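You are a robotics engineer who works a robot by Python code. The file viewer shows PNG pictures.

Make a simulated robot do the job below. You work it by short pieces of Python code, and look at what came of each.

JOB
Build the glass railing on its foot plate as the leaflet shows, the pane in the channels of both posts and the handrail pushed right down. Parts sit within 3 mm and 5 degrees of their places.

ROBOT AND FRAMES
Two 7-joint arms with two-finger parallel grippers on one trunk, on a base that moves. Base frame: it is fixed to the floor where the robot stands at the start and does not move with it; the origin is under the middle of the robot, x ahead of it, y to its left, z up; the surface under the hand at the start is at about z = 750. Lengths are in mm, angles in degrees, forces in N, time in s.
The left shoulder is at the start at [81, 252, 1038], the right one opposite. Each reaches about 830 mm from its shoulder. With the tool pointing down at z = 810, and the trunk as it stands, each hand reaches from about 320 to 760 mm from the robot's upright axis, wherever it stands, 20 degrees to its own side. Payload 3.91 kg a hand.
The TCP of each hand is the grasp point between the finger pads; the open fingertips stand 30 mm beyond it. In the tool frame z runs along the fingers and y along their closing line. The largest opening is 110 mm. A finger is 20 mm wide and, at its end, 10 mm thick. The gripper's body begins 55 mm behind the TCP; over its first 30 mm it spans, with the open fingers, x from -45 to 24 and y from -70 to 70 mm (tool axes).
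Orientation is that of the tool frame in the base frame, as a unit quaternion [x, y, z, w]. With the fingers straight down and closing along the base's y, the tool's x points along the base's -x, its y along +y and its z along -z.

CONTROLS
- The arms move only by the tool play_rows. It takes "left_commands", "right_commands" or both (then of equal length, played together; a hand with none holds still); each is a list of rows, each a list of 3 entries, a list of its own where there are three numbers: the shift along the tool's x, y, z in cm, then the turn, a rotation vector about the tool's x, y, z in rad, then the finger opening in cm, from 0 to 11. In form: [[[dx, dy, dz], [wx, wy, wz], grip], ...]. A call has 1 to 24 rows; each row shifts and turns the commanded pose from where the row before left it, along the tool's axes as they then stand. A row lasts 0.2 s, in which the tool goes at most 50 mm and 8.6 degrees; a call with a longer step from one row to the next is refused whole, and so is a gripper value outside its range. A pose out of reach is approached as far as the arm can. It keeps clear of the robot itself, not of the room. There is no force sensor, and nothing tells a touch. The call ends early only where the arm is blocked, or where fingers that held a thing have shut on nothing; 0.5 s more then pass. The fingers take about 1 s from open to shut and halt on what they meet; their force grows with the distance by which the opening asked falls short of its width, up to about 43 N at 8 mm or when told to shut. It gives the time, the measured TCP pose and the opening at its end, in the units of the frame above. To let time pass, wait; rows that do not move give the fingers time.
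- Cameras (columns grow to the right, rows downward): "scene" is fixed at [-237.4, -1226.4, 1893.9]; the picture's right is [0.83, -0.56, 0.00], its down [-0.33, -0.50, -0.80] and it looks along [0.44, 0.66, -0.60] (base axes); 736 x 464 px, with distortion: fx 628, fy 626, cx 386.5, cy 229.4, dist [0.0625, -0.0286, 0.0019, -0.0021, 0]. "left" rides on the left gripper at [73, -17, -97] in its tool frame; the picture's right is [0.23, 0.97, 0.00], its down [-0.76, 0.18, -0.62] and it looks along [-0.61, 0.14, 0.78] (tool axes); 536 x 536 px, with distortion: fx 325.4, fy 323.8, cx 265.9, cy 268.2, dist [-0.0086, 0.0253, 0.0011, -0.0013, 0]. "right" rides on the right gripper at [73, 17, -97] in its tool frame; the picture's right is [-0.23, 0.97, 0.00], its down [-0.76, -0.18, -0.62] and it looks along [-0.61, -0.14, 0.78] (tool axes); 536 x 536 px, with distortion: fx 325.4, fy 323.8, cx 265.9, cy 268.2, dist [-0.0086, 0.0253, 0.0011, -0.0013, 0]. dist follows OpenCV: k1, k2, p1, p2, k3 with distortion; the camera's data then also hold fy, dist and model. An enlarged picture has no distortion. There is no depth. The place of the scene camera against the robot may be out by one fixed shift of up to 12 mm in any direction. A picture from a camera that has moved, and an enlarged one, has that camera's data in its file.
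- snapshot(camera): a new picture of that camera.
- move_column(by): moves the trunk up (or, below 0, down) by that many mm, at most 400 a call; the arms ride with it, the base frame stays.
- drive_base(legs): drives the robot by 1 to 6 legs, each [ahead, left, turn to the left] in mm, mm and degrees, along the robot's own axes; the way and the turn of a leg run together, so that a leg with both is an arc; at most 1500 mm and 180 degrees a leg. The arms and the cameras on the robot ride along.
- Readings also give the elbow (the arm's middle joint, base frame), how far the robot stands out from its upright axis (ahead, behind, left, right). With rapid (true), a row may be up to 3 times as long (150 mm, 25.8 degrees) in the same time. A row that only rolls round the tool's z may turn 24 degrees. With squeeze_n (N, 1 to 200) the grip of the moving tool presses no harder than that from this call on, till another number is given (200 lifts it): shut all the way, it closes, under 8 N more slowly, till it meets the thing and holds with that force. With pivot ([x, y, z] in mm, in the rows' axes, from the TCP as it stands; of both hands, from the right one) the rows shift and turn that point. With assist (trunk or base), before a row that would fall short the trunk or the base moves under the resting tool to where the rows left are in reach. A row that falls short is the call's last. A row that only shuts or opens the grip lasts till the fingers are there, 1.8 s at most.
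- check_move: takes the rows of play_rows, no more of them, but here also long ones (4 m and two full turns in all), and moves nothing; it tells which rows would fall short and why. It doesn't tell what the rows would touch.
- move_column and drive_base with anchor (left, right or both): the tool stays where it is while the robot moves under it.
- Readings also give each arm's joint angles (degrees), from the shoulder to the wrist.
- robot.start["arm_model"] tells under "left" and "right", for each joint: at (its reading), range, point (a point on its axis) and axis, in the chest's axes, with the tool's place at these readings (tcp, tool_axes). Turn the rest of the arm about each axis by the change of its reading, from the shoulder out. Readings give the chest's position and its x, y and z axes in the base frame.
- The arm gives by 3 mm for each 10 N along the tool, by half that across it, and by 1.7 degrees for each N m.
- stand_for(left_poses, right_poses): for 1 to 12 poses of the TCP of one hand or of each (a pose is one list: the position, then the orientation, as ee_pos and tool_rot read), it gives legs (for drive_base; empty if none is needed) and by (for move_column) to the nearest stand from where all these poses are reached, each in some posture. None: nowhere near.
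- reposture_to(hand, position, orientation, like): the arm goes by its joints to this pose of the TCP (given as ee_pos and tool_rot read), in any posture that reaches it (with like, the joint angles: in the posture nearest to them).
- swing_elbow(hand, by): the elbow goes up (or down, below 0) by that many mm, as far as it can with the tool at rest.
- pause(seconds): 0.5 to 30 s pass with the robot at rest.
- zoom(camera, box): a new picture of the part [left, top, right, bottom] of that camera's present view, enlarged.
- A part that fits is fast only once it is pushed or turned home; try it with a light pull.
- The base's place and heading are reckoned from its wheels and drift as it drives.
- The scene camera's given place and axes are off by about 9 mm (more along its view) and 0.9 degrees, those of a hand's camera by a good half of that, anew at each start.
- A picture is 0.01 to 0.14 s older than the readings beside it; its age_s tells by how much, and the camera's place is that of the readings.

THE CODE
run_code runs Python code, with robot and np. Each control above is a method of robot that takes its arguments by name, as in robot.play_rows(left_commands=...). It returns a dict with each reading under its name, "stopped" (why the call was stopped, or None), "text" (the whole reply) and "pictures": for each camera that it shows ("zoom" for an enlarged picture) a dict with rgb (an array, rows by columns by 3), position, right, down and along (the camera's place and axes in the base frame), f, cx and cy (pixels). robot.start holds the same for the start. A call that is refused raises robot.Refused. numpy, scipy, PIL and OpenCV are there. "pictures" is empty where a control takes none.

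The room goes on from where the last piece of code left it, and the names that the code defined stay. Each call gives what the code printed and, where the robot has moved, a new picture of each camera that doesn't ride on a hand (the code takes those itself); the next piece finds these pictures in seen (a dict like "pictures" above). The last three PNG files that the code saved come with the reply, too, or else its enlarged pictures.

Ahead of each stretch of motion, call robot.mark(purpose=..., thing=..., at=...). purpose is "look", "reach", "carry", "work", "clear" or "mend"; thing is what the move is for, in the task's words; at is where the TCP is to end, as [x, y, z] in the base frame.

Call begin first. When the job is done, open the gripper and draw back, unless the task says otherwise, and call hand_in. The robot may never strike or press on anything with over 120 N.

Request:
begin()

```text
The code runs in /workdir/runs/start0.
t: 0.0
left_ee_pos: [433.2, 2.0, 1072.5]
left_tool_rot: [0.0, 1.0, 0.0, 0.0]
left_finger_gap: 109.9
left_joint angles: [136.7, 8.9, -65.5, 92.5, 105.5, -115.2, 89.8]
left_elbow: [400.7, 277.6, 1124.0]
right_ee_pos: [324.4, -377.0, 1108.8]
right_tool_rot: [0.0, 1.0, 0.001, 0.0]
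right_finger_gap: 109.9
right_joint angles: [38.6, 114.1, 32.0, 118.6, -49.4, 107.0, -139.0]
right_elbow: [93.3, -548.0, 1188.2]
trunk travel left (down, up): [-299.0, 215.0]
robot x, y, heading: [1.7, -0.9, 0.2]
stands out: [490.0, 316.0, 344.0, 629.0]
chest position: [63.8, 0.4, 1048.1]
chest axes: [[0.8323, 0.0, -0.5544], [0.0, 1.0, 0.0], [0.5544, 0.0, 0.8323]]
at 0 s; pictures: scene
```

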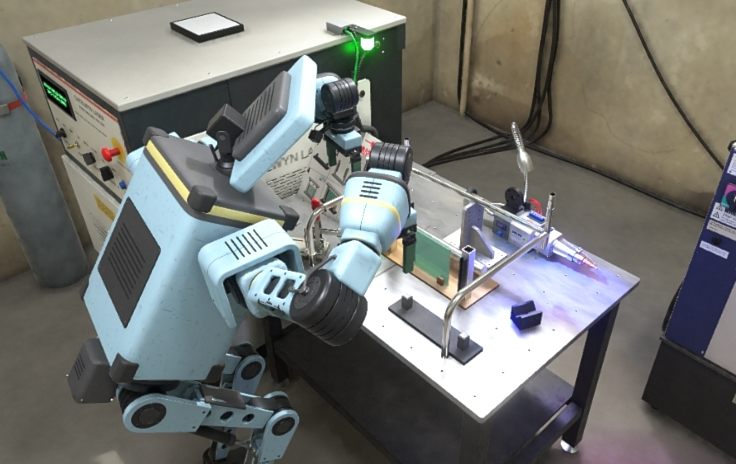

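```python
from PIL import Image
import cv2, json
print(robot.start.keys())
print(robot.start['arm_model'])
def save(p,name):
    Image.fromarray(p['rgb']).save(name)
L=robot.snapshot(camera='left'); R=robot.snapshot(camera='right')
print(L['text'])
print({k:v for k,v in L['pictures']['left'].items() if k!='rgb'})
save(L['pictures']['left'],'l.png'); save(R['pictures']['right'],'r.png')
Z=robot.zoom(camera='scene',box=[370,170,570,380])
print({k:v for k,v in Z['pictures']['zoom'].items() if k!='rgb'})
save(Z['pictures']['zoom'],'z.png')
```

```text
dict_keys(['stopped', 'text', 't', 'left_ee_pos', 'left_tool_rot', 'left_finger_gap', 'left_joint angles', 'left_elbow', 'right_ee_pos', 'right_tool_rot', 'right_finger_gap', 'right_joint angles', 'right_elbow', 'trunk travel left (down, up)', 'robot x, y, heading', 'stands out', 'chest position', 'chest axes', 'pictures', 'arm_model'])
{'left': {'at': [136.72, 8.9, -65.54, 92.45, 105.48, -115.17, 89.84], 'range': [[-66.0, 170.0], [-23.0, 147.0], [-147.0, 147.0], [2.0, 144.0], [-164.0, 164.0], [-115.0, 115.0], [-172.0, 172.0]], 'point': [[20.0, 182.0, 0.0], [20.0, 252.0, 0.0], [87.6, 267.5, 71.8], [239.3, 276.5, 251.0], [236.3, 191.1, 307.9], [187.5, 2.0, 382.2], [218.0, 2.0, 336.4]], 'axis': [[0.0, -1.0, 0.0], [-0.728, 0.0, 0.6856], [-0.6773, -0.1548, -0.7192], [0.7066, -0.4091, -0.5774], [0.2336, 0.9051, -0.3553], [-0.8323, -0.0028, -0.5543], [-0.5543, -0.0001, 0.8323]], 'slides': [False, False, False, False, False, False, False], 'tcp': [292.9, 2.0, 224.0], 'tool_axes': [[-0.8323, 0.0, -0.5543], [0.0, 1.0, 0.0001], [0.5543, 0.0001, -0.8323]]}, 'right': {'at': [38.61, 114.08, 32.01, 118.63, -49.36, 107.0, -139.01], 'range': [[-66.0, 170.0], [-23.0, 147.0], [-147.0, 147.0], [2.0, 144.0], [-164.0, 164.0], [-115.0, 115.0], [-172.0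, 172.0]], 'point': [[20.0, -182.0, 0.0], [20.0, -252.0, 0.0], [-5.4, -343.1, 31.8], [-53.9, -549.3, 133.3], [-12.4, -508.6, 218.0], [79.2, -377.5, 352.5], [109.7, -377.5, 306.7]], 'axis': [[0.0, -1.0, 0.0], [-0.7814, 0.0, -0.624], [-0.2546, -0.913, 0.3189], [-0.8973, 0.346, 0.2741], [0.4385, 0.6273, 0.6436], [-0.546, 0.7547, -0.3637], [0.5545, 0.0, -0.8322]], 'slides': [False, False, False, False, False, False, False], 'tcp': [184.6, -377.5, 194.4], 'tool_axes': [[-0.8322, -0.0001, -0.5545], [-0.0001, 1.0, 0.0], [0.5545, 0.0, -0.8322]]}}
taken
{'position': array([ 358.6,  -16. , 1171.8]), 'right': array([-2.280e-01,  9.737e-01,  6.000e-04]), 'down': array([0.7613, 0.1779, 0.6235]), 'along': array([ 0.607 ,  0.1426, -0.7819]), 'f': 325.4, 'cx': 265.9, 'cy': 268.2, 'fy': 323.8, 'dist': array([-0.0086,  0.0253,  0.0011, -0.0013,  0.    ]), 'model': 'radial', 'age_s': 0.022}
{'position': array([ -237.4, -1226.4,  1893.9]), 'right': array([ 0.8311, -0.5561,  0.    ]), 'down': array([-0.3345, -0.4999, -0.7988]), 'along': array([ 0.4443,  0.6639, -0.6015]), 'f': 1378.6, 'cx': 185.3, 'cy': 130.7, 'age_s': 0.036}
at 0 s; pictures: l.png, r.png, z.png
```

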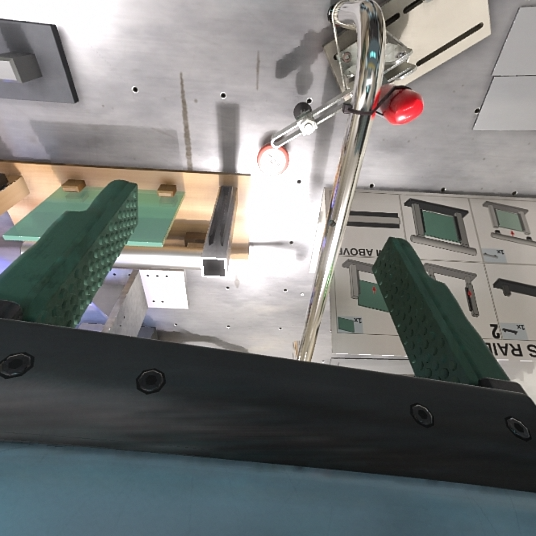

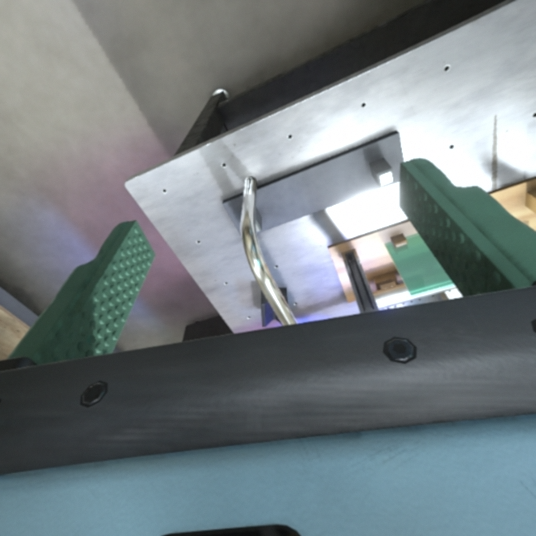

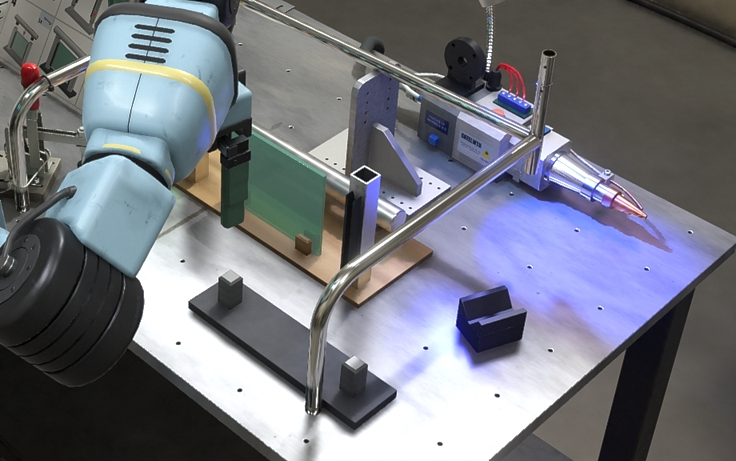

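```python
def zoom(cam,box,name,rot=False):
    Z=robot.zoom(camera=cam,box=box); p=Z['pictures']['zoom']
    im=Image.fromarray(p['rgb'])
    if rot: im=im.rotate(180)
    im.save(name); return p
z1=zoom('left',[320,170,536,386],'z1.png',True)
z2=zoom('scene',[250,120,380,250],'z2.png')
z3=zoom('left',[0,100,270,370],'z3.png',True)
```

```text
at 0 s; pictures: z1.png, z2.png, z3.png
```

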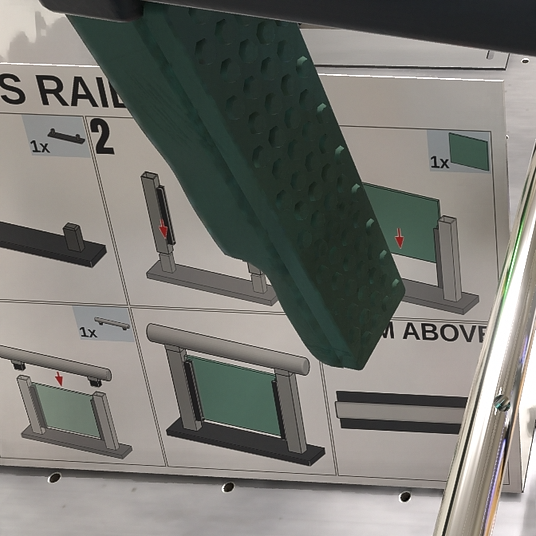

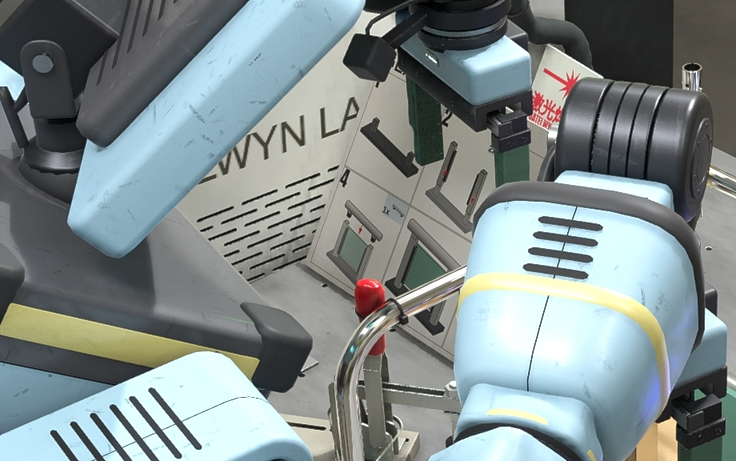

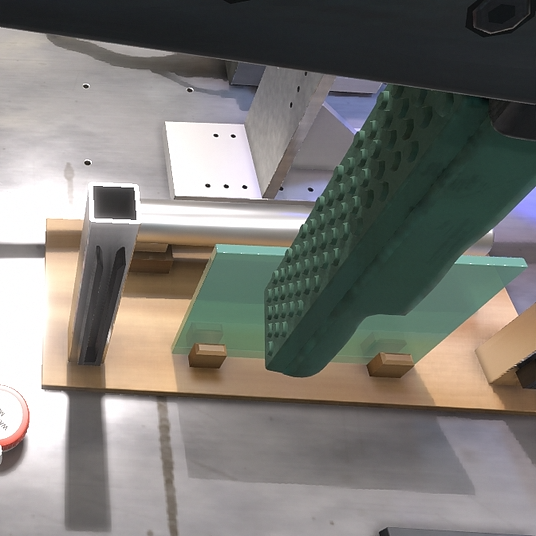

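```python
z1=zoom('scene',[400,200,510,310],'z1.png')
z2=zoom('scene',[380,280,500,380],'z2.png')
z3=zoom('right',[210,110,470,330],'z3.png',True)
```

```text
at 0 s; pictures: z1.png, z2.png, z3.png
```

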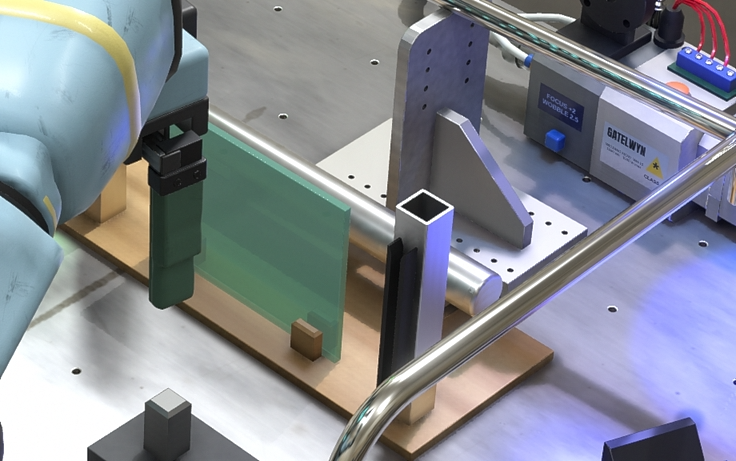

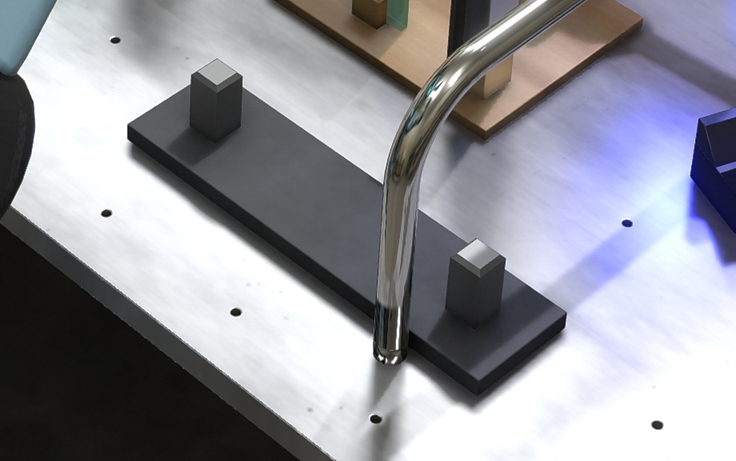

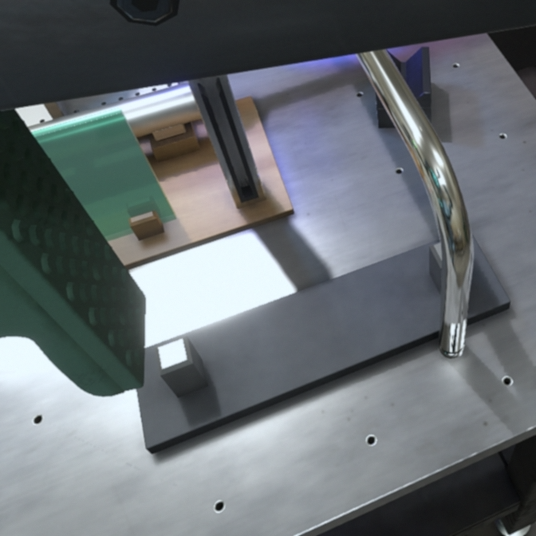

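```python
z4=zoom('left',[395,180,485,270],'z1.png',True)
z5=zoom('left',[320,190,420,290],'z2.png',True)
z6=zoom('left',[165,175,275,285],'z3.png',True)
```

```text
at 0 s; pictures: z1.png, z2.png, z3.png
```

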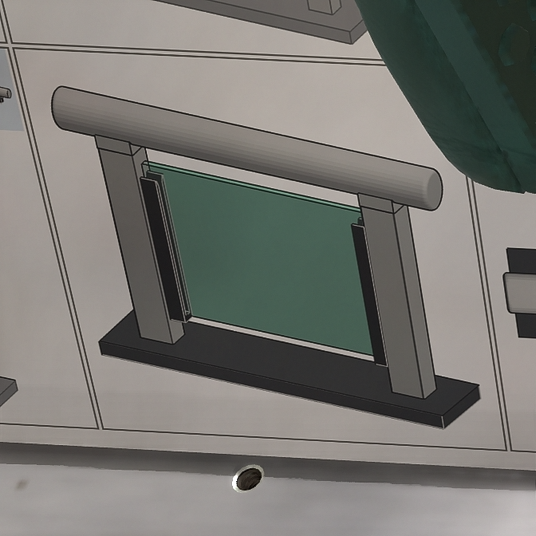

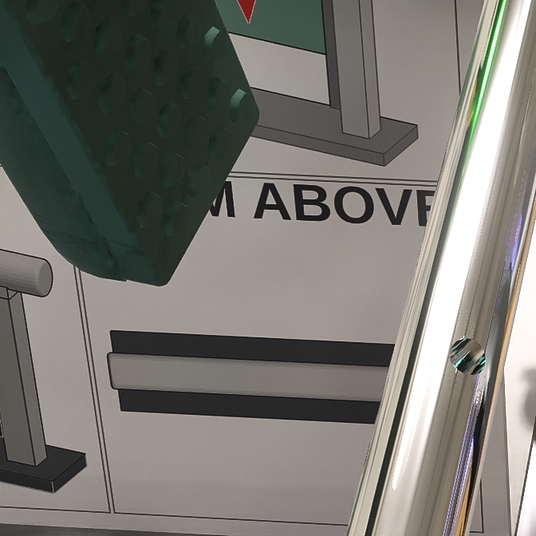

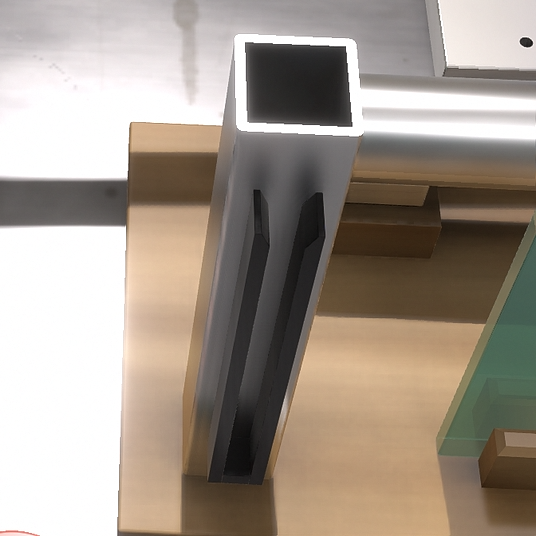

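```python
from scipy.spatial.transform import Rotation as Rot
from scipy.optimize import least_squares
np.set_printoptions(precision=2,suppress=True,linewidth=160)
def ray(p,u,v):
    if 'dist' in p and p.get('dist') is not None:
        K=np.array([[p['f'],0,p['cx']],[0,p.get('fy',p['f']),p['cy']],[0,0,1.]])
        x,y=cv2.undistortPoints(np.array([[[u,v]]],float),K,np.array(p['dist'],float))[0,0]
    else:
        x=(u-p['cx'])/p['f']; y=(v-p['cy'])/p.get('fy',p['f'])
    d=x*np.array(p['right'])+y*np.array(p['down'])+np.array(p['along'])
    return np.array(p['position'],float), d/np.linalg.norm(d)
def onz(p,u,v,z):
    o,d=ray(p,u,v); return o+d*(z-o[2])/d[2]
def proj(p,X):
    X=np.atleast_2d(np.array(X,float))-p['position']
    c=np.stack([X@p['right'],X@p['down'],X@p['along']],1)
    if p.get('dist') is not None:
        K=np.array([[p['f'],0,p['cx']],[0,p.get('fy',p['f']),p['cy']],[0,0,1.]])
        return cv2.projectPoints(c,np.zeros(3),np.zeros(3),K,np.array(p['dist'],float))[0][:,0]
    return np.stack([c[:,0]/c[:,2]*p['f']+p['cx'],c[:,1]/c[:,2]*p.get('fy',p['f'])+p['cy']],1)
def tri(*obs):
    A=np.zeros((3,3));b=np.zeros(3);rs=[]
    for p,u,v in obs:
        o,d=ray(p,u,v);M=np.eye(3)-np.outer(d,d);A+=M;b+=M@o;rs.append((o,M))
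    X=np.linalg.solve(A,b)
    return X,[round(float(np.linalg.norm(M@(X-o))),1) for o,M in rs]
def un(p,u,v):
    h,w=p['rgb'].shape[:2]; return (p,w-1-u,h-1-v)
L0=L['pictures']['left'];R0=R['pictures']['right'];S0=robot.start['pictures']['scene']
sA,sB,rA=z1,z2,z3; lP=z6
print({k:v for k,v in rA.items() if k!='rgb'})
print({k:v for k,v in sA.items() if k!='rgb'})
print('stub L top',tri((sB,216,72),un(rA,173,353)))
print('plate near-left corner',tri((sB,128,125),un(rA,149,446),(L0,56,24)))
print('plate near-right corner',tri((sB,478,382),un(rA,510,301)))
print('tube foot',tri((sB,390,357),un(rA,453,352)))
print('tray near right',tri((sB,483,132),un(rA,293,209)))
print('hole',tri((sB,236,312),un(rA,371,440)),tri((sB,107,213),un(rA,219,506)),tri((sB,375,419),un(rA,507,381)),tri((sB,115,40),un(rA,38,419),(L0,135,90)))
for n,(u,v) in dict(a=(236,312),b=(107,213),c=(375,419),d=(115,40)).items(): print(onz(sB,u,v,750))
for n,(u,v) in dict(a=(371,440),b=(219,506),c=(507,381),d=(38,419)).items(): print(onz(*un(rA,u,v),750))
print(onz(L0,135,90,750),onz(L0,222,95,750),onz(L0,309,100,750))
```

```text
{'position': array([ 253.3, -359. , 1206.8]), 'right': array([0.23, 0.97, 0.  ]), 'down': array([ 0.76, -0.18,  0.62]), 'along': array([ 0.61, -0.14, -0.78]), 'f': 669.7, 'cx': 115.0, 'cy': 368.0, 'age_s': 0.036}
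{'position': array([ -237.4, -1226.4,  1893.9]), 'right': array([ 0.83, -0.56,  0.  ]), 'down': array([-0.33, -0.5 , -0.8 ]), 'along': array([ 0.44,  0.66, -0.6 ]), 'f': 2626.2, 'cx': 81.6, 'cy': 123.1, 'age_s': 0.036}
stub L top (array([ 492.05, -228.64,  739.57]), [4.3, 4.3])
plate near-left corner (array([ 426.43, -223.91,  738.31]), [10.9, 11.8, 4.7])
plate near-right corner (array([ 480.55, -485.08,  725.56]), [2.3, 2.3])
tube foot (array([ 460.41, -433.74,  707.21]), [5.3, 5.3])
tray near right (array([ 620.42, -325.56,  704.3 ]), [0.8, 0.8])
hole (array([ 410.72, -359.77,  705.7 ]), [6.3, 6.3]) (array([ 395.51, -250.7 ,  698.22]), [8.9, 8.9]) (array([ 425.53, -466.45,  713.17]), [4.3, 4.3]) (array([ 468.47, -147.84,  727.98]), [12.0, 15.1, 4.4])
[ 392.99 -392.76  750.  ]
[ 376.39 -295.46  750.  ]
[ 409.46 -490.18  750.  ]
[ 457.14 -182.2   750.  ]
[ 391.1  -357.91  750.  ]
[ 373.56 -258.69  750.  ]
[ 408.61 -457.18  750.  ]
[ 455.13 -142.78  750.  ]
[ 463.43 -145.66  750.  ] [445.44 -47.69 750.  ] [427.3   52.44 750.  ]
at 0 s; pictures: none, as the robot has not moved
```

```python
th=np.radians(10.1); G0=np.array([393.,-358.,750.])
def grid(i,j,G=None):
    x,y,z,t=(G0[0],G0[1],G0[2],th) if G is None else G
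    return np.array([x+100*(i*np.cos(t)-j*np.sin(t)),y+100*(i*np.sin(t)+j*np.cos(t)),z])
sC=zoom('scene',[340,200,660,430],'z1.png')
rB=zoom('right',[110,20,536,340],'z2.png')
lB=zoom('left',[0,0,400,370],'z3.png')
for p in (sC,rB,lB): print(p['rgb'].shape,p['f'],p['cx'],p['cy'])
```

```text
(461, 736, 3) 1263.8 141.7 59.2
(536, 536, 3) 410.6 196.4 342.0
(536, 536, 3) 438.4 354.7 365.1
at 0 s; pictures: z1.png, z2.png, z3.png
```

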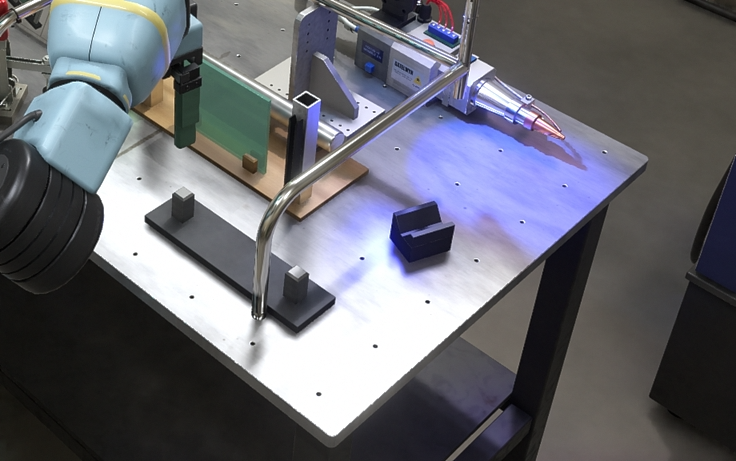

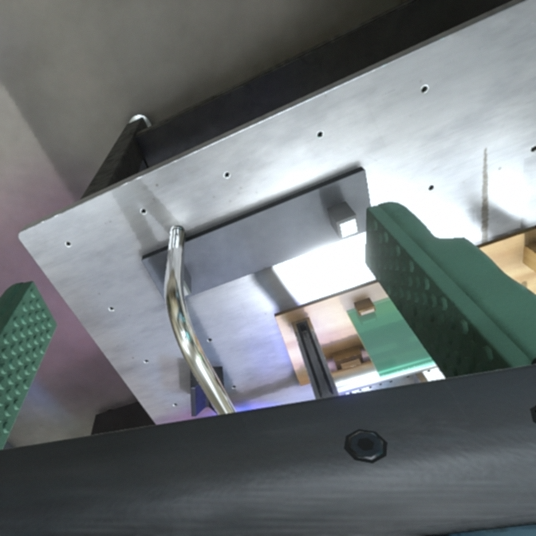

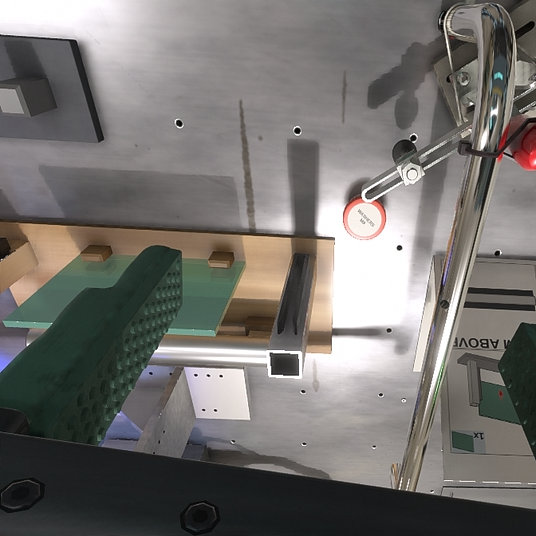

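```python
from scipy import ndimage as ndi
def camR(p): 
    M=np.stack([p['right'],p['down'],p['along']],1); U,_,Vt=np.linalg.svd(M); return U@Vt
CORR={'left':np.zeros(6),'right':np.zeros(6),'scene':np.zeros(6)}
def fix(p,cam,c=None):
    c=CORR[cam] if c is None else c
    Rm=camR(p); q=dict(p); q['position']=np.array(p['position'])+Rm@c[:3]
    R2=Rm@Rot.from_rotvec(np.radians(c[3:])).as_matrix()
    q['right'],q['down'],q['along']=R2.T; return q
GP=np.array([393.,-358.,750.,np.radians(10.1)])
man={(0,0):(191,297),(0,1):(135,254),(0,-1):(252,343),(0,-2):(318,394),(1,-2):(375,346),(2,-2):(427,301),(2,-1):(362,258),(1,2):(139,179),(4,-2):(522,222),(4,-1):(456,184),(4,0):(396,149),(5,-2):(565,186),(6,-2):(604,152),(5,-1):(499,150)}
f=lambda c: np.concatenate([(proj(fix(sC,'scene',c),grid(*k,GP))[0]-v) for k,v in man.items()]+[c[:3]/10*.5,c[3:]/1*.5])
s=least_squares(f,np.zeros(6)); CORR['scene']=s.x; print(s.x,s.fun)
def findholes(cam,p,half=14,ij=None,tol=9):
    out=[];tiles=[]
    pf=fix(p,cam);h,w=p['rgb'].shape[:2]
    for i in range(0,7):
      for j in range(-2,8):
        if ij is not None and (i,j) not in ij: continue
        X=grid(i,j,GP)
        if (X-pf['position'])@pf['along']<50: continue
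        c=(X-pf['position'])@camR(pf)
        if max(abs(c[:2]/c[2]))>0.9: continue
        u,v=proj(pf,X)[0]
        if not(4<u<w-4 and 4<v<h-4): continue
        if cam!='scene' and v>385: continue
        hx=w/12;hy=h/12
        u0=min(max(u-hx,0),w-2*hx);v0=min(max(v-hy,0),h-2*hy)
        z=robot.zoom(camera=cam,box=[u0,v0,u0+2*hx,v0+2*hy])['pictures']['zoom']
        zf=fix(z,cam);uu,vv=proj(zf,X)[0]
        sc=z['f']/c[2]  # px per mm
        ring=np.array([X+[3.0*np.cos(a),3.0*np.sin(a),0] for a in np.linspace(0,2*np.pi,24,endpoint=False)])
        area=cv2.contourArea(proj(zf,ring).astype(np.float32))
        g=cv2.GaussianBlur(z['rgb'].astype(np.float32).mean(2),(0,0),0.8)
        r=int(sc*(tol+8)); x0=int(max(uu-r,0));y0=int(max(vv-r,0));t=g[y0:int(vv+r),x0:int(uu+r)]
        if t.size==0: continue
        bg=np.median(t); 
        if bg-t.min()<30: continue
        lab,n=ndi.label(t<(t.min()*0.4+bg*0.6));best=None
        for k in range(1,n+1):
            m=ndi.binary_fill_holes(lab==k)
            if m[0].any() or m[-1].any() or m[:,0].any() or m[:,-1].any(): continue
            a=m.sum()/area
            cy,cx=ndi.center_of_mass(m); d=np.hypot(cx+x0-uu,cy+y0-vv)/sc
            if 0.55<a<1.7 and d<tol and (best is None or d<best[0]): best=(d,cx+x0,cy+y0,a)
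        if best:
            zz={k:v for k,v in z.items() if k!='rgb'}
            out.append(dict(cam=cam,ij=(i,j),p=zz,uv=np.array(best[1:3]),a=best[3],d=best[0]))
            im=z['rgb'].copy();cv2.circle(im,(int(round(best[1])),int(round(best[2]))),1,(255,0,0),-1)
            tl=cv2.resize(im[y0:int(vv+r),x0:int(uu+r)],(120,120));cv2.putText(tl,f'{cam[0]}{i},{j}',(2,14),0,0.5,(255,0,0));tiles.append(tl)
    return out,tiles
def sheet(tiles,name,n=8):
    tiles=list(tiles)
    while len(tiles)%n: tiles.append(np.zeros_like(tiles[0]))
    Image.fromarray(np.vstack([np.hstack(tiles[i:i+n]) for i in range(0,len(tiles),n)])).save(name)
oS,tS=findholes('scene',S0);oL,tL=findholes('left',L0,tol=12);oR,tR=findholes('right',R0)
sheet(tS+tL+tR,'h.png')
for o in oS+oL+oR: print(o['cam'],o['ij'],round(o['a'],2),round(o['d'],1),end=' | ')
```

```text
[ 4.38  4.03 15.65  0.82 -0.89 -0.1 ] [ 0.18 -0.02 -0.22  0.05  0.14  0.37  0.23 -0.32 -0.24 -0.16  0.19  0.46 -0.4   0.13 -0.29 -0.14 -0.56 -0.31  0.81 -0.02  0.57 -0.16 -1.05 -0.29 -0.23  0.01
  0.91  0.42  0.22  0.2   0.78  0.41 -0.44 -0.05]
scene (0, -2) 1.04 0.4 | scene (0, 0) 0.99 0.5 | scene (0, 1) 1.03 0.6 | scene (1, -2) 1.04 0.4 | scene (1, 2) 1.01 0.7 | scene (2, -2) 1.01 0.3 | scene (2, -1) 0.99 0.5 | scene (3, -2) 0.87 0.3 | scene (4, -2) 0.85 0.4 | scene (4, -1) 0.86 0.4 | scene (4, 0) 0.79 0.6 | scene (4, 3) 0.77 0.8 | scene (5, -2) 0.83 0.4 | scene (5, -1) 0.8 0.4 | scene (5, 0) 0.71 0.6 | scene (5, 3) 0.74 0.7 | scene (5, 4) 0.75 0.9 | scene (5, 5) 0.67 0.9 | scene (6, -2) 0.79 0.5 | scene (6, -1) 1.06 8.4 | left (1, 2) 0.8 6.8 | left (1, 3) 0.81 7.3 | left (1, 6) 1.1 8.4 | left (2, 4) 0.97 7.6 | left (2, 6) 0.86 8.4 | left (2, 7) 0.85 8.8 | left (3, 4) 1.16 7.4 | left (4, 2) 0.64 11.8 | left (4, 3) 0.87 7.2 | left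 (4, 4) 0.84 7.5 | left (5, 2) 0.87 7.3 | left (5, 3) 0.83 7.4 | left (5, 4) 0.8 7.7 | left (6, 5) 0.81 8.2 | right (0, -2) 0.78 2.3 | right (0, -1) 0.74 1.7 | right (0, 0) 0.8 1.8 | right (0, 1) 0.83 2.2 | right (0, 2) 0.81 2.7 | right (1, -2) 0.76 1.7 | right (1, 2) 0.93 1.9 | right (2, -2) 0.74 1.6 | right (2, -1) 0.85 0.7 | right (3, -2) 0.74 1.9 | right (3, -1) 0.76 1.2 |
at 0 s; pictures: h.png
```

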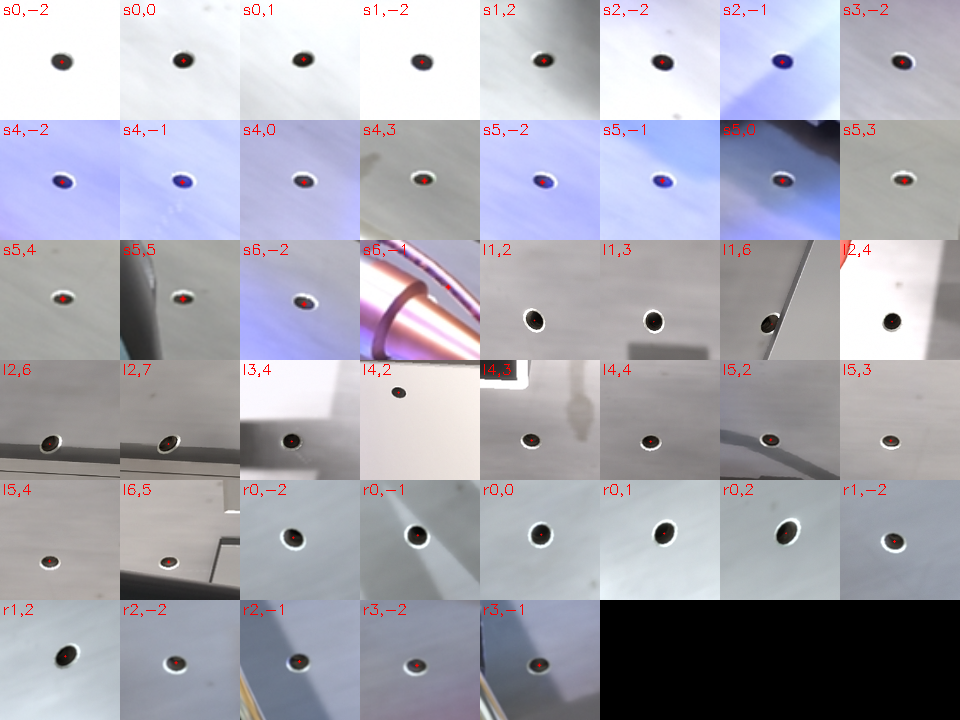

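```python
OBS=[o for o in oS+oL+oR if (o['cam'],o['ij']) not in [('scene',(6,-1)),('left',(4,2)),('left',(1,6))]]
def bundle(verbose=True):
    global GP
    def f(x):
        C={'left':x[0:6],'right':x[6:12],'scene':x[12:18]};G=x[18:22];r=[]
        for o in OBS:
            q=fix(o['p'],o['cam'],C[o['cam']]);X=grid(*o['ij'],G)
            d=(X-q['position'])@q['along']
            r.append((proj(q,X)[0]-o['uv'])*d/q['f']/0.3)
        r+= [x[0:3]/3,x[3:6]/.35,x[6:9]/3,x[9:12]/.35,x[12:15]/12,x[15:18]/.8,[(G[2]-750)/10]]
        return np.concatenate(r)
    s=least_squares(f,np.concatenate([CORR['left'],CORR['right'],CORR['scene'],GP]),loss='soft_l1',f_scale=2)
    x=s.x;CORR['left']=x[:6];CORR['right']=x[6:12];CORR['scene']=x[12:18];GP=x[18:22]
    res=s.fun[:2*len(OBS)].reshape(-1,2)*0.3
    if verbose:
        print(CORR,GP,np.degrees(GP[3]));print('rms',res.std(),'max',abs(res).max())
        print('sd',np.sqrt(np.diag(np.linalg.inv(s.jac.T@s.jac))))
    return res
res=bundle()
def T(X):
    t=GP[3];d=np.array(X)-GP[:3];return np.array([d[0]*np.cos(t)+d[1]*np.sin(t),-d[0]*np.sin(t)+d[1]*np.cos(t),d[2]])
def S(p,u,v): return (fix(p,'scene'),u,v)
def Lc(p,u,v,r=False):
    if r: _,u,v=un(p,u,v)
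    return (fix(p,'left'),u,v)
def Rc(p,u,v,r=False):
    if r: _,u,v=un(p,u,v)
    return (fix(p,'right'),u,v)
print('stub L top',tri(S(sB,216,72),Rc(rA,173,353,1)))
print('plate near-left corner',tri(S(sB,128,125),Rc(rA,149,446,1),Lc(lB,69,39)))
print('plate near-right corner',tri(S(sB,478,382),Rc(rA,510,301,1)))
print('tube foot',tri(S(sB,390,357),Rc(rA,453,352,1)))
print('tray near right',tri(S(sB,483,132),Rc(rA,293,209,1)))
```

```text
{'left': array([ 1.91, -2.22, -1.97,  0.1 , -0.09,  0.13]), 'right': array([-1.06,  2.83,  2.18,  0.14,  0.07,  0.31]), 'scene': array([-3.12, -0.46, 13.79,  0.76, -0.6 ,  0.04])} [ 393.05 -357.79  753.01    0.17] 9.76347939502436
rms 0.06429706249011183 max 0.15658151461629236
sd [2.33 2.43 2.29 0.06 0.15 0.18 2.28 2.41 2.28 0.07 0.17 0.18 4.98 2.49 2.36 0.03 0.18 0.13 2.4  2.32 2.27 0.  ]
stub L top (array([ 456.44, -247.72,  807.42]), [0.2, 0.2])
plate near-left corner (array([ 416.9 , -219.55,  765.41]), [0.6, 1.5, 1.3])
plate near-right corner (array([ 461.01, -474.23,  765.45]), [0.3, 0.3])
tube foot (array([ 440.76, -426.46,  751.19]), [1.5, 1.5])
tray near right (array([ 581.47, -330.22,  761.79]), [0.3, 0.3])
at 0 s; pictures: none, as the robot has not moved
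```

```python
def B(t):
    a=GP[3];t=np.array(t,float);return np.stack([GP[0]+t[...,0]*np.cos(a)-t[...,1]*np.sin(a),GP[1]+t[...,0]*np.sin(a)+t[...,1]*np.cos(a),GP[2]+t[...,2]],-1)
def tt(n,*o):
    X,e=tri(*o);print(n,'base',X,'T',T(X),e);return T(X)
tt('stub L top',S(sB,216,72),Rc(rA,173,353,1))
tt('plate nl',S(sB,128,125),Rc(rA,149,446,1))
tt('plate nr',S(sB,478,382),Rc(rA,510,301,1))
tt('tube foot',S(sB,390,357),Rc(rA,453,352,1))
print('stub R top',T(onz(*S(sB,477,253),807.4)))
print('plate fr',T(onz(*S(sB,566,313),765.4)), 'fl',T(onz(*Lc(lB,99,141),765.4)))
def zat(cam,p,X,mag=6,name=None,rot=False):
    u,v=proj(fix(p,cam),X)[0];h,w=p['rgb'].shape[:2];hx=w/2/mag;hy=h/2/mag
    u0=min(max(u-hx,0),w-2*hx);v0=min(max(v-hy,0),h-2*hy)
    z=robot.zoom(camera=cam,box=[u0,v0,u0+2*hx,v0+2*hy])['pictures']['zoom']
    if name: save(z,name)
    return z
sD=zat('scene',S0,B([210,20,100]),7,'z1.png')
sE=zat('scene',S0,B([80,-95,30]),12,'z2.png')
rC=zat('right',R0,B([225,35,40]),5,'z3.png')
```

```text
stub L top base [ 456.44 -247.72  807.42] T [81.14 97.73 54.41] [0.2, 0.2]
plate nl base [ 416.27 -221.31  768.22] T [ 46.03 130.57  15.21] [0.7, 0.7]
plate nr base [ 461.01 -474.23  765.45] T [  47.24 -126.28   12.45] [0.3, 0.3]
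tube foot base [ 440.76 -426.46  751.19] T [ 35.37 -75.77  -1.82] [1.5, 1.5]
stub R top [ 81.54 -91.56  54.39]
plate fr [ 115.55 -126.49   12.39] fl [114.94 134.46  12.39]
at 0 s; pictures: z1.png, z2.png, z3.png
```

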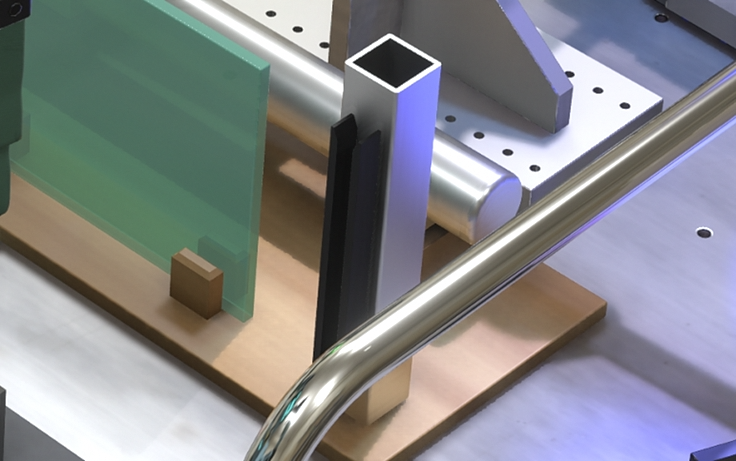

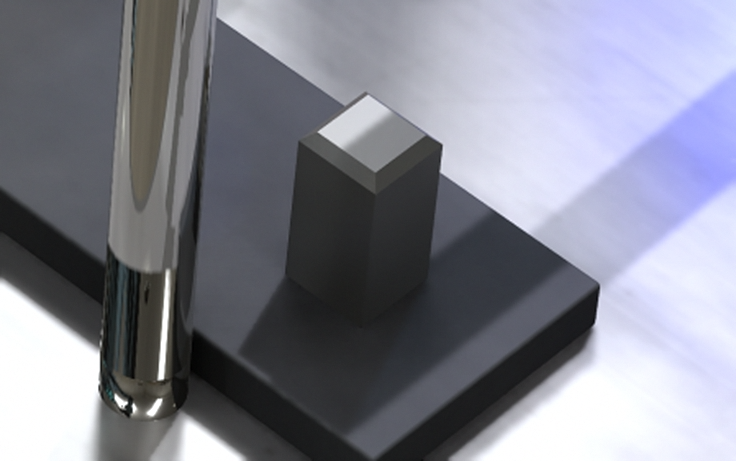

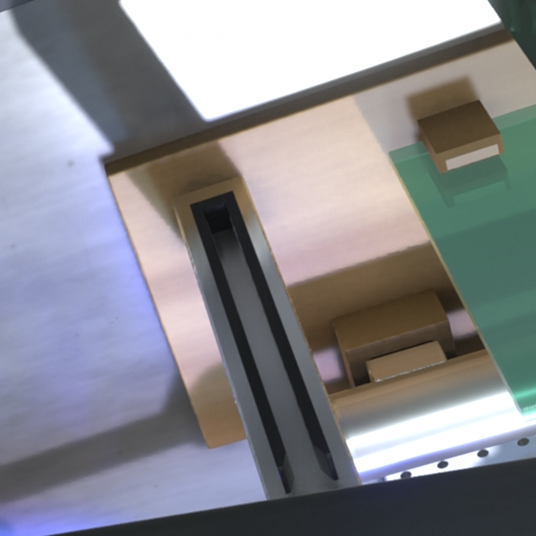

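```python
Z0=GP[2]
def h(o,z): return T(onz(*o,GP[2]+z))
def onT(o,ax,val):
    p,d=ray(*o);p0=T(p);d0=T(p+d)-p0;return p0+d0*(val-p0[ax])/d0[ax]
print('stub R top',[h(S(sE,*q),54.4) for q in [(366,93),(318,132),(375,173),(424,133)]])
print('stub R base',[h(S(sE,*q),12.3) for q in [(286,273),(361,324),(428,273)]])
print('stub R shoulder',[h(S(sE,*q),50.4) for q in [(299,141),(375,195),(442,145)]])
print('post R base (right cam)',[h(Rc(rC,*q),8.5) for q in [(174,196),(240,177)]])
print('post R base (scene)',[h(S(sD,*q),8.5) for q in [(367,424),(406,400)]])
for z in (150,158,165,170):print('post R top',z,[h(S(sD,*q),z) for q in [(390,34),(345,62),(396,93),(441,64)]])
tt('pane R top near',S(sD,261,70),Rc(rC,521,414))
tt('pane R bot near',S(sD,246,321),Rc(rC,389,152))
print('post L base',[h(Lc(lP,*q,1),8.5) for q in [(182,475),(272,478)]])
for z in (150,158,165,170):print('post L top',z,[h(Lc(lP,*q,1),z) for q in [(235,34),(355,39),(364,135),(237,131)]])
print('tray',h(Rc(rC,106,177),8.5),h(S(sD,606,303),8.5),h(Lc(lP,131,122,1),8.5),h(Lc(lP,119,530,1),8.5))
lC=zat('left',L0,B([225,230,70]),4,'z1.png')
lD=zat('left',L0,B([225,90,70]),4,'z2.png')
sF=zoom('scene',[280,130,580,320],'z3.png')
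```

```text
stub R top [array([ 89.13, -84.28,  54.4 ]), array([ 74.17, -84.83,  54.4 ]), array([ 73.96, -99.94,  54.4 ]), array([ 89.17, -99.43,  54.4 ])]
stub R base [array([ 72.79, -80.93,  12.3 ]), array([  73.37, -100.43,   12.3 ]), array([  93.54, -100.59,   12.3 ])]
stub R shoulder [array([ 72.69, -81.45,  50.4 ]), array([  72.58, -101.49,   50.4 ]), array([  92.43, -101.67,   50.4 ])]
post R base (right cam) [array([208.86,  14.  ,   8.5 ]), array([209.96,  36.43,   8.5 ])]
post R base (scene) [array([210.68,  13.04,   8.5 ]), array([231.49,  11.67,   8.5 ])]
post R top 150 [array([253.39,  51.68, 150.  ]), array([228.77,  51.99, 150.  ]), array([228.41,  27.17, 150.  ]), array([253.25,  27.05, 150.  ])]
post R top 158 [array([245.11,  45.25, 158.  ]), array([220.7 ,  45.55, 158.  ]), array([220.34,  20.94, 158.  ]), array([244.98,  20.81, 158.  ])]
post R top 165 [array([237.87,  39.62, 165.  ]), array([213.63,  39.92, 165.  ]), array([213.28,  15.49, 165.  ]), array([237.74,  15.36, 165.  ])]
post R top 170 [array([232.7,  35.6, 170. ]), array([208.59,  35.9 , 170.  ]), array([208.24,  11.59, 170.  ]), array([232.57,  11.47, 170.  ])]
pane R top near base [ 595.13 -238.34  887.07] T [219.42  83.45 134.06] [0.5, 0.5]
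pane R bot near base [ 596.47 -237.07  760.63] T [220.95  84.48   7.62] [0.5, 0.5]
post L base [array([209.15, 317.39,   8.5 ]), array([209.68, 292.48,   8.5 ])]
post L top 150 [array([250. , 315.2, 150. ]), array([250.04, 288.55, 150.  ]), array([223.43, 288.38, 150.  ]), array([222.97, 315.26, 150.  ])]
post L top 158 [array([243.18, 316.07, 158.  ]), array([243.22, 290.21, 158.  ]), array([217.4 , 290.04, 158.  ]), array([216.96, 316.13, 158.  ])]
post L top 165 [array([237.22, 316.83, 165.  ]), array([237.26, 291.66, 165.  ]), array([212.13, 291.5 , 165.  ]), array([211.7 , 316.88, 165.  ])]
post L top 170 [array([232.96, 317.37, 170.  ]), array([233. , 292.7, 170. ]), array([208.37, 292.54, 170.  ]), array([207.95, 317.43, 170.  ])]
tray [192.18  -4.98   8.5 ] [330.36  -5.42   8.5 ] [330.98 334.34   8.5 ] [192.27 334.41   8.5 ]
at 0 s; pictures: z1.png, z2.png, z3.png
```

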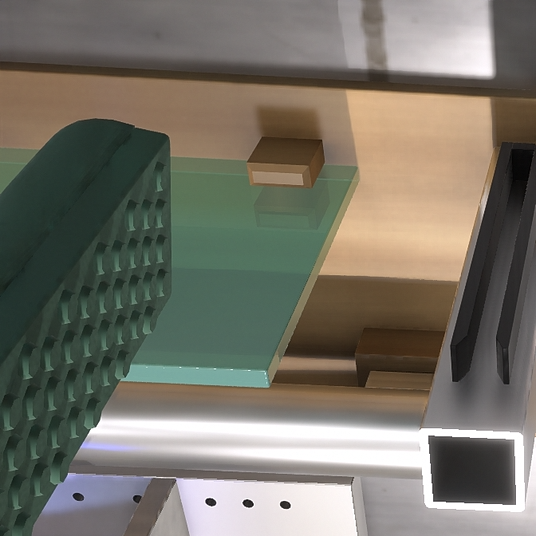

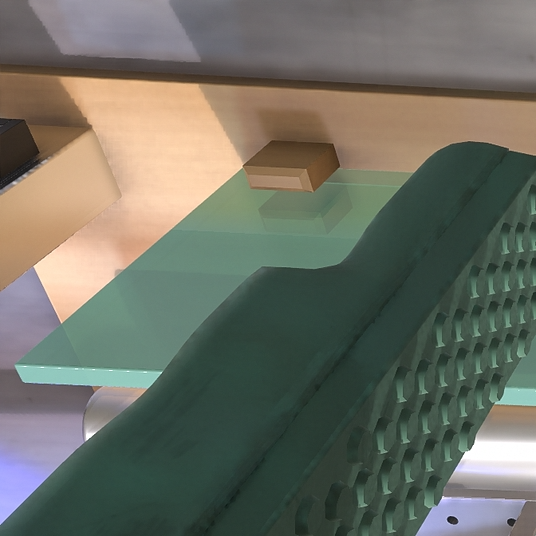

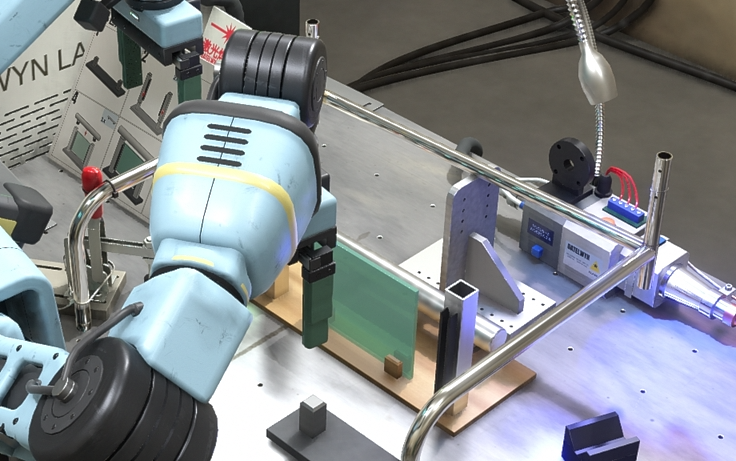

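```python
def plane(o1,o2):
    p,d1=ray(*o1);_,d2=ray(*o2);n=np.cross(d1,d2);return p,n/np.linalg.norm(n)
def hit(o,pl):
    p,d=ray(*o);return T(p+d*((pl[0]-p)@pl[1])/(d@pl[1]))
Zs=Z['pictures']['zoom']
pl=plane(S(Zs,360,265),S(Zs,530,145))
print('long tube',hit(Rc(rB,196,362),pl),hit(Rc(rB,226,411),pl))
pl2=plane(Rc(rB,196,362),Rc(rB,226,411))
print('long tube',hit(S(Zs,360,265),pl2),hit(S(Zs,530,145),pl2))
pl=plane(S(Zs,313,405),S(Zs,318,335))
print('leg',hit(Rc(rB,176,240),pl),hit(Rc(rB,174,285),pl))
print('pane',onT(Lc(lC,358,166),2,8),onT(Lc(lC,267,372),2,134),onT(Lc(lC,271,386),2,134),onT(Lc(lD,14,365),2,134),onT(Lc(lD,22,381),2,134),onT(Lc(lD,243,168),2,8))
tt('pane R top near',S(sD,261,70),Rc(rC,521,414),Lc(lD,14,365))
tt('pane R top far',S(sD,269,64),Lc(lD,22,381))
rD=zoom('right',[200,160,340,330],'z1.png',True)
sG=zoom('scene',[430,260,510,370],'z2.png')
```

```text
long tube [ 91.01 -75.15 173.32] [164.85 -73.63 171.67]
long tube [ 97.47 -75.01 173.17] [405.62 -68.7  166.31]
leg [ 36.62 -75.63  23.44] [ 37.99 -74.65 120.12]
pane [219.54 246.06   8.  ] [219.1  246.42 134.  ] [223.58 246.85 134.  ] [218.72  84.96 134.  ] [223.7   84.86 134.  ] [221.19  82.02   8.  ]
pane R top near base [ 595.47 -237.91  886.32] T [219.82  83.82 133.31] [0.3, 0.8, 0.5]
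pane R top far base [ 599.83 -236.84  886.23] T [224.3   84.13 133.22] [0.0, 0.0]
at 0 s; pictures: z1.png, z2.png
```

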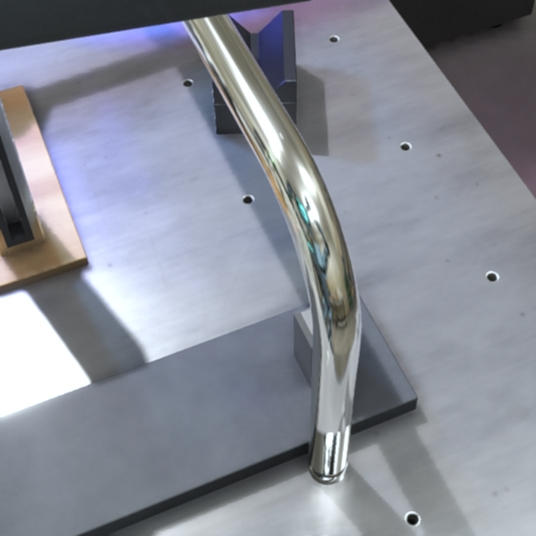

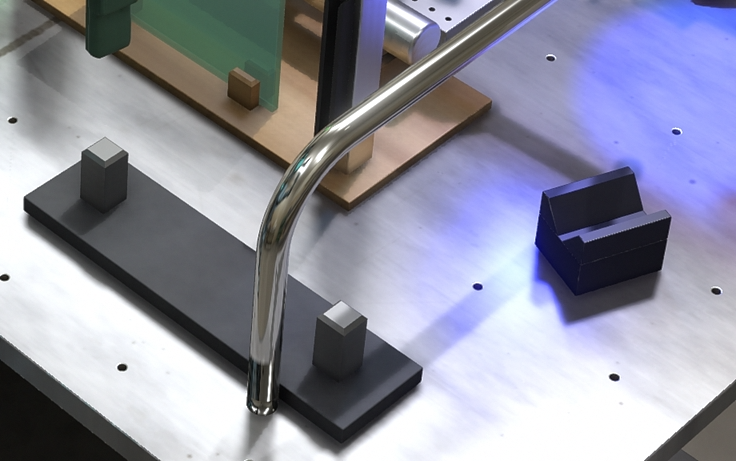

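```python
# handrail axis: silhouettes in left cam (lC) and scene (sD)
def tang(o1,o2):
    p,n=plane(o1,o2);p0=T(p);n0=T(p+n)-p0;return p0,n0
def circ(pls,fixax,val,x0):
    def f(x):
        X=np.insert(x[:2],fixax,val);return [abs((X-p)@n)-x[2] for p,n in pls]
    s=least_squares(f,x0);return s.x,s.fun
pls=[tang(Lc(lC,150,384),Lc(lC,420,391)),tang(Lc(lC,100,473),Lc(lC,400,477)),tang(S(sD,235,0),S(sD,342,70)),tang(S(sD,270,95),S(sD,328,135)),tang(Rc(rC,335,393),Rc(rC,484,350))]
print('handrail u,z,r',circ(pls,1,150,[290,55,16]))
print('end',onT(S(sD,498,210),0,290))
sH=zat('scene',S0,B([90,-75,165]),10,'z1.png')
rE=zat('right',R0,B([100,-75,170]),5,'z2.png')
lE=zoom('left',[470,190,536,256],'z3.png',True)
```

```text
handrail u,z,r (array([306.81,  48.85,  14.98]), array([ 1.8 ,  0.4 , -0.41, -5.39,  3.6 ]))
end [290.    21.25  62.83]
at 0 s; pictures: z1.png, z2.png, z3.png
```

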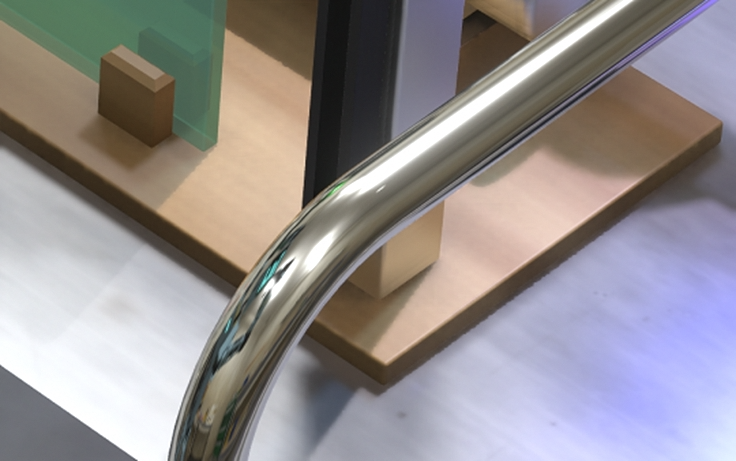

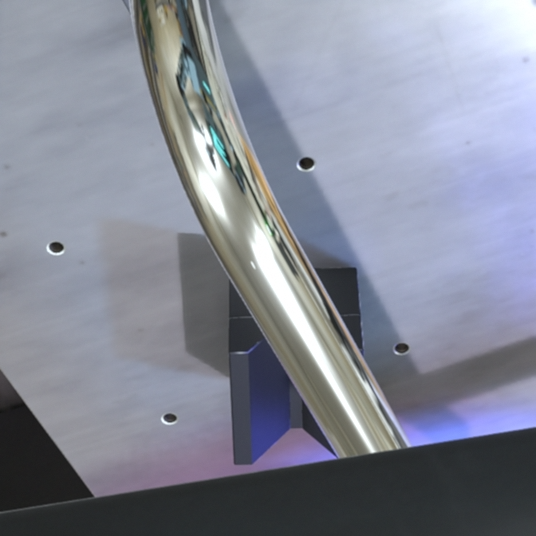

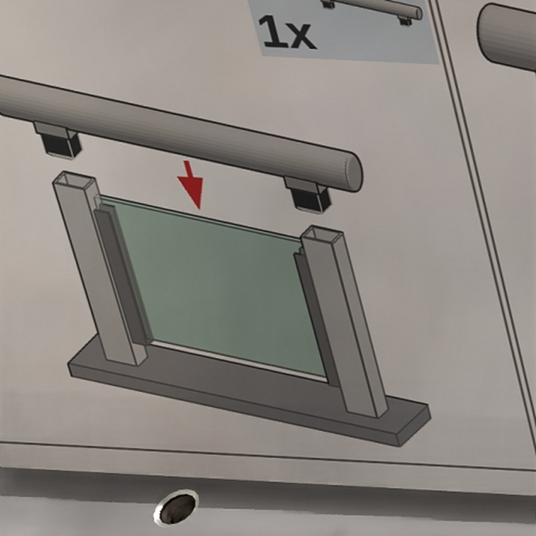

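```python
pls=[tang(S(sH,392,136),S(sH,598,0)),tang(S(sH,400,231),S(sH,735,13)),tang(Rc(rE,240,299),Rc(rE,338,457)),tang(Rc(rE,300,245),Rc(rE,409,445))]
for u in (100,130,160): print('tube v,z,r at u',u,circ(pls,0,u,[-75,172,10]))
sI=zat('scene',S0,B([295,50,50]),12,'z1.png')
def wire_box(c,s,yaw=0):
    c=np.array(c,float);s=np.array(s,float)/2;Rz=Rot.from_euler('z',yaw,degrees=True).as_matrix()
    P=[c+Rz@(s*[a,b,d]) for a in(-1,1) for b in(-1,1) for d in(-1,1)]
    return [(P[i],P[j]) for i in range(8) for j in range(i) if bin(i^j).count('1')==1]
def overlay(p,cam,segs,name,up=1,rot=False,col=(255,0,0),base=False):
    im=cv2.resize(p['rgb'],None,fx=up,fy=up,interpolation=cv2.INTER_CUBIC);q=fix(p,cam)
    for a,b in segs:
        X=np.array([a,b]) if base else B(np.array([a,b]))
        if min((X-q['position'])@q['along'])<10: continue
        uv=(proj(q,X)+.5)*up-.5
        if abs(uv).max()>2e4: continue
        cv2.line(im,tuple((uv[0]*16).astype(int).tolist()),tuple((uv[1]*16).astype(int).tolist()),col,1,cv2.LINE_AA,4)
    im=Image.fromarray(im)
    (im.rotate(180) if rot else im).save(name)
sJ=zoom('scene',[280,190,360,280],'z2.png')
print('left tube',h(Lc(lB,492,100),172),h(Lc(lB,408,485),170),'knob',h(Lc(L0,403,105),150),h(Lc(L0,403,105),190), 'magnet',h(Lc(L0,272,158),20))
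print('leaflet bottom',h(Lc(lB,436,257),0),h(Lc(L0,535,195),0))
print('bracket',h(Lc(lB,248,369),8),h(Lc(lB,248,419),8))
print('cross tube',h(S(sF,335,100),168),h(S(sF,640,240),168),'upright top',onT(S(sF,663,156),0,412),onT(S(sF,313,22),0,412))
```

```text
tube v,z,r at u 100 (array([-74.07, 172.84,   9.37]), array([ 0.19,  0.17, -0.17, -0.18]))
tube v,z,r at u 130 (array([-74.11, 171.7 ,   9.36]), array([ 0.39,  0.36, -0.37, -0.38]))
tube v,z,r at u 160 (array([-74.16, 170.57,   9.36]), array([ 0.6 ,  0.55, -0.56, -0.58]))
left tube [ 48.76 413.05 172.  ] [357.35 413.27 170.  ] knob [ 70.52 451.21 150.  ] [ 63.15 435.32 190.  ] magnet [162.66 360.42  20.  ]
leaflet bottom [207.9  438.54   0.  ] [201.48 729.84   0.  ]
bracket [360.16 235.25   8.  ] [446.07 227.2    8.  ]
cross tube [396.69 381.07 168.  ] [426.07 -49.62 168.  ] upright top [412.   -67.26 289.84] [412.   436.52 248.56]
at 0 s; pictures: z1.png, z2.png
```

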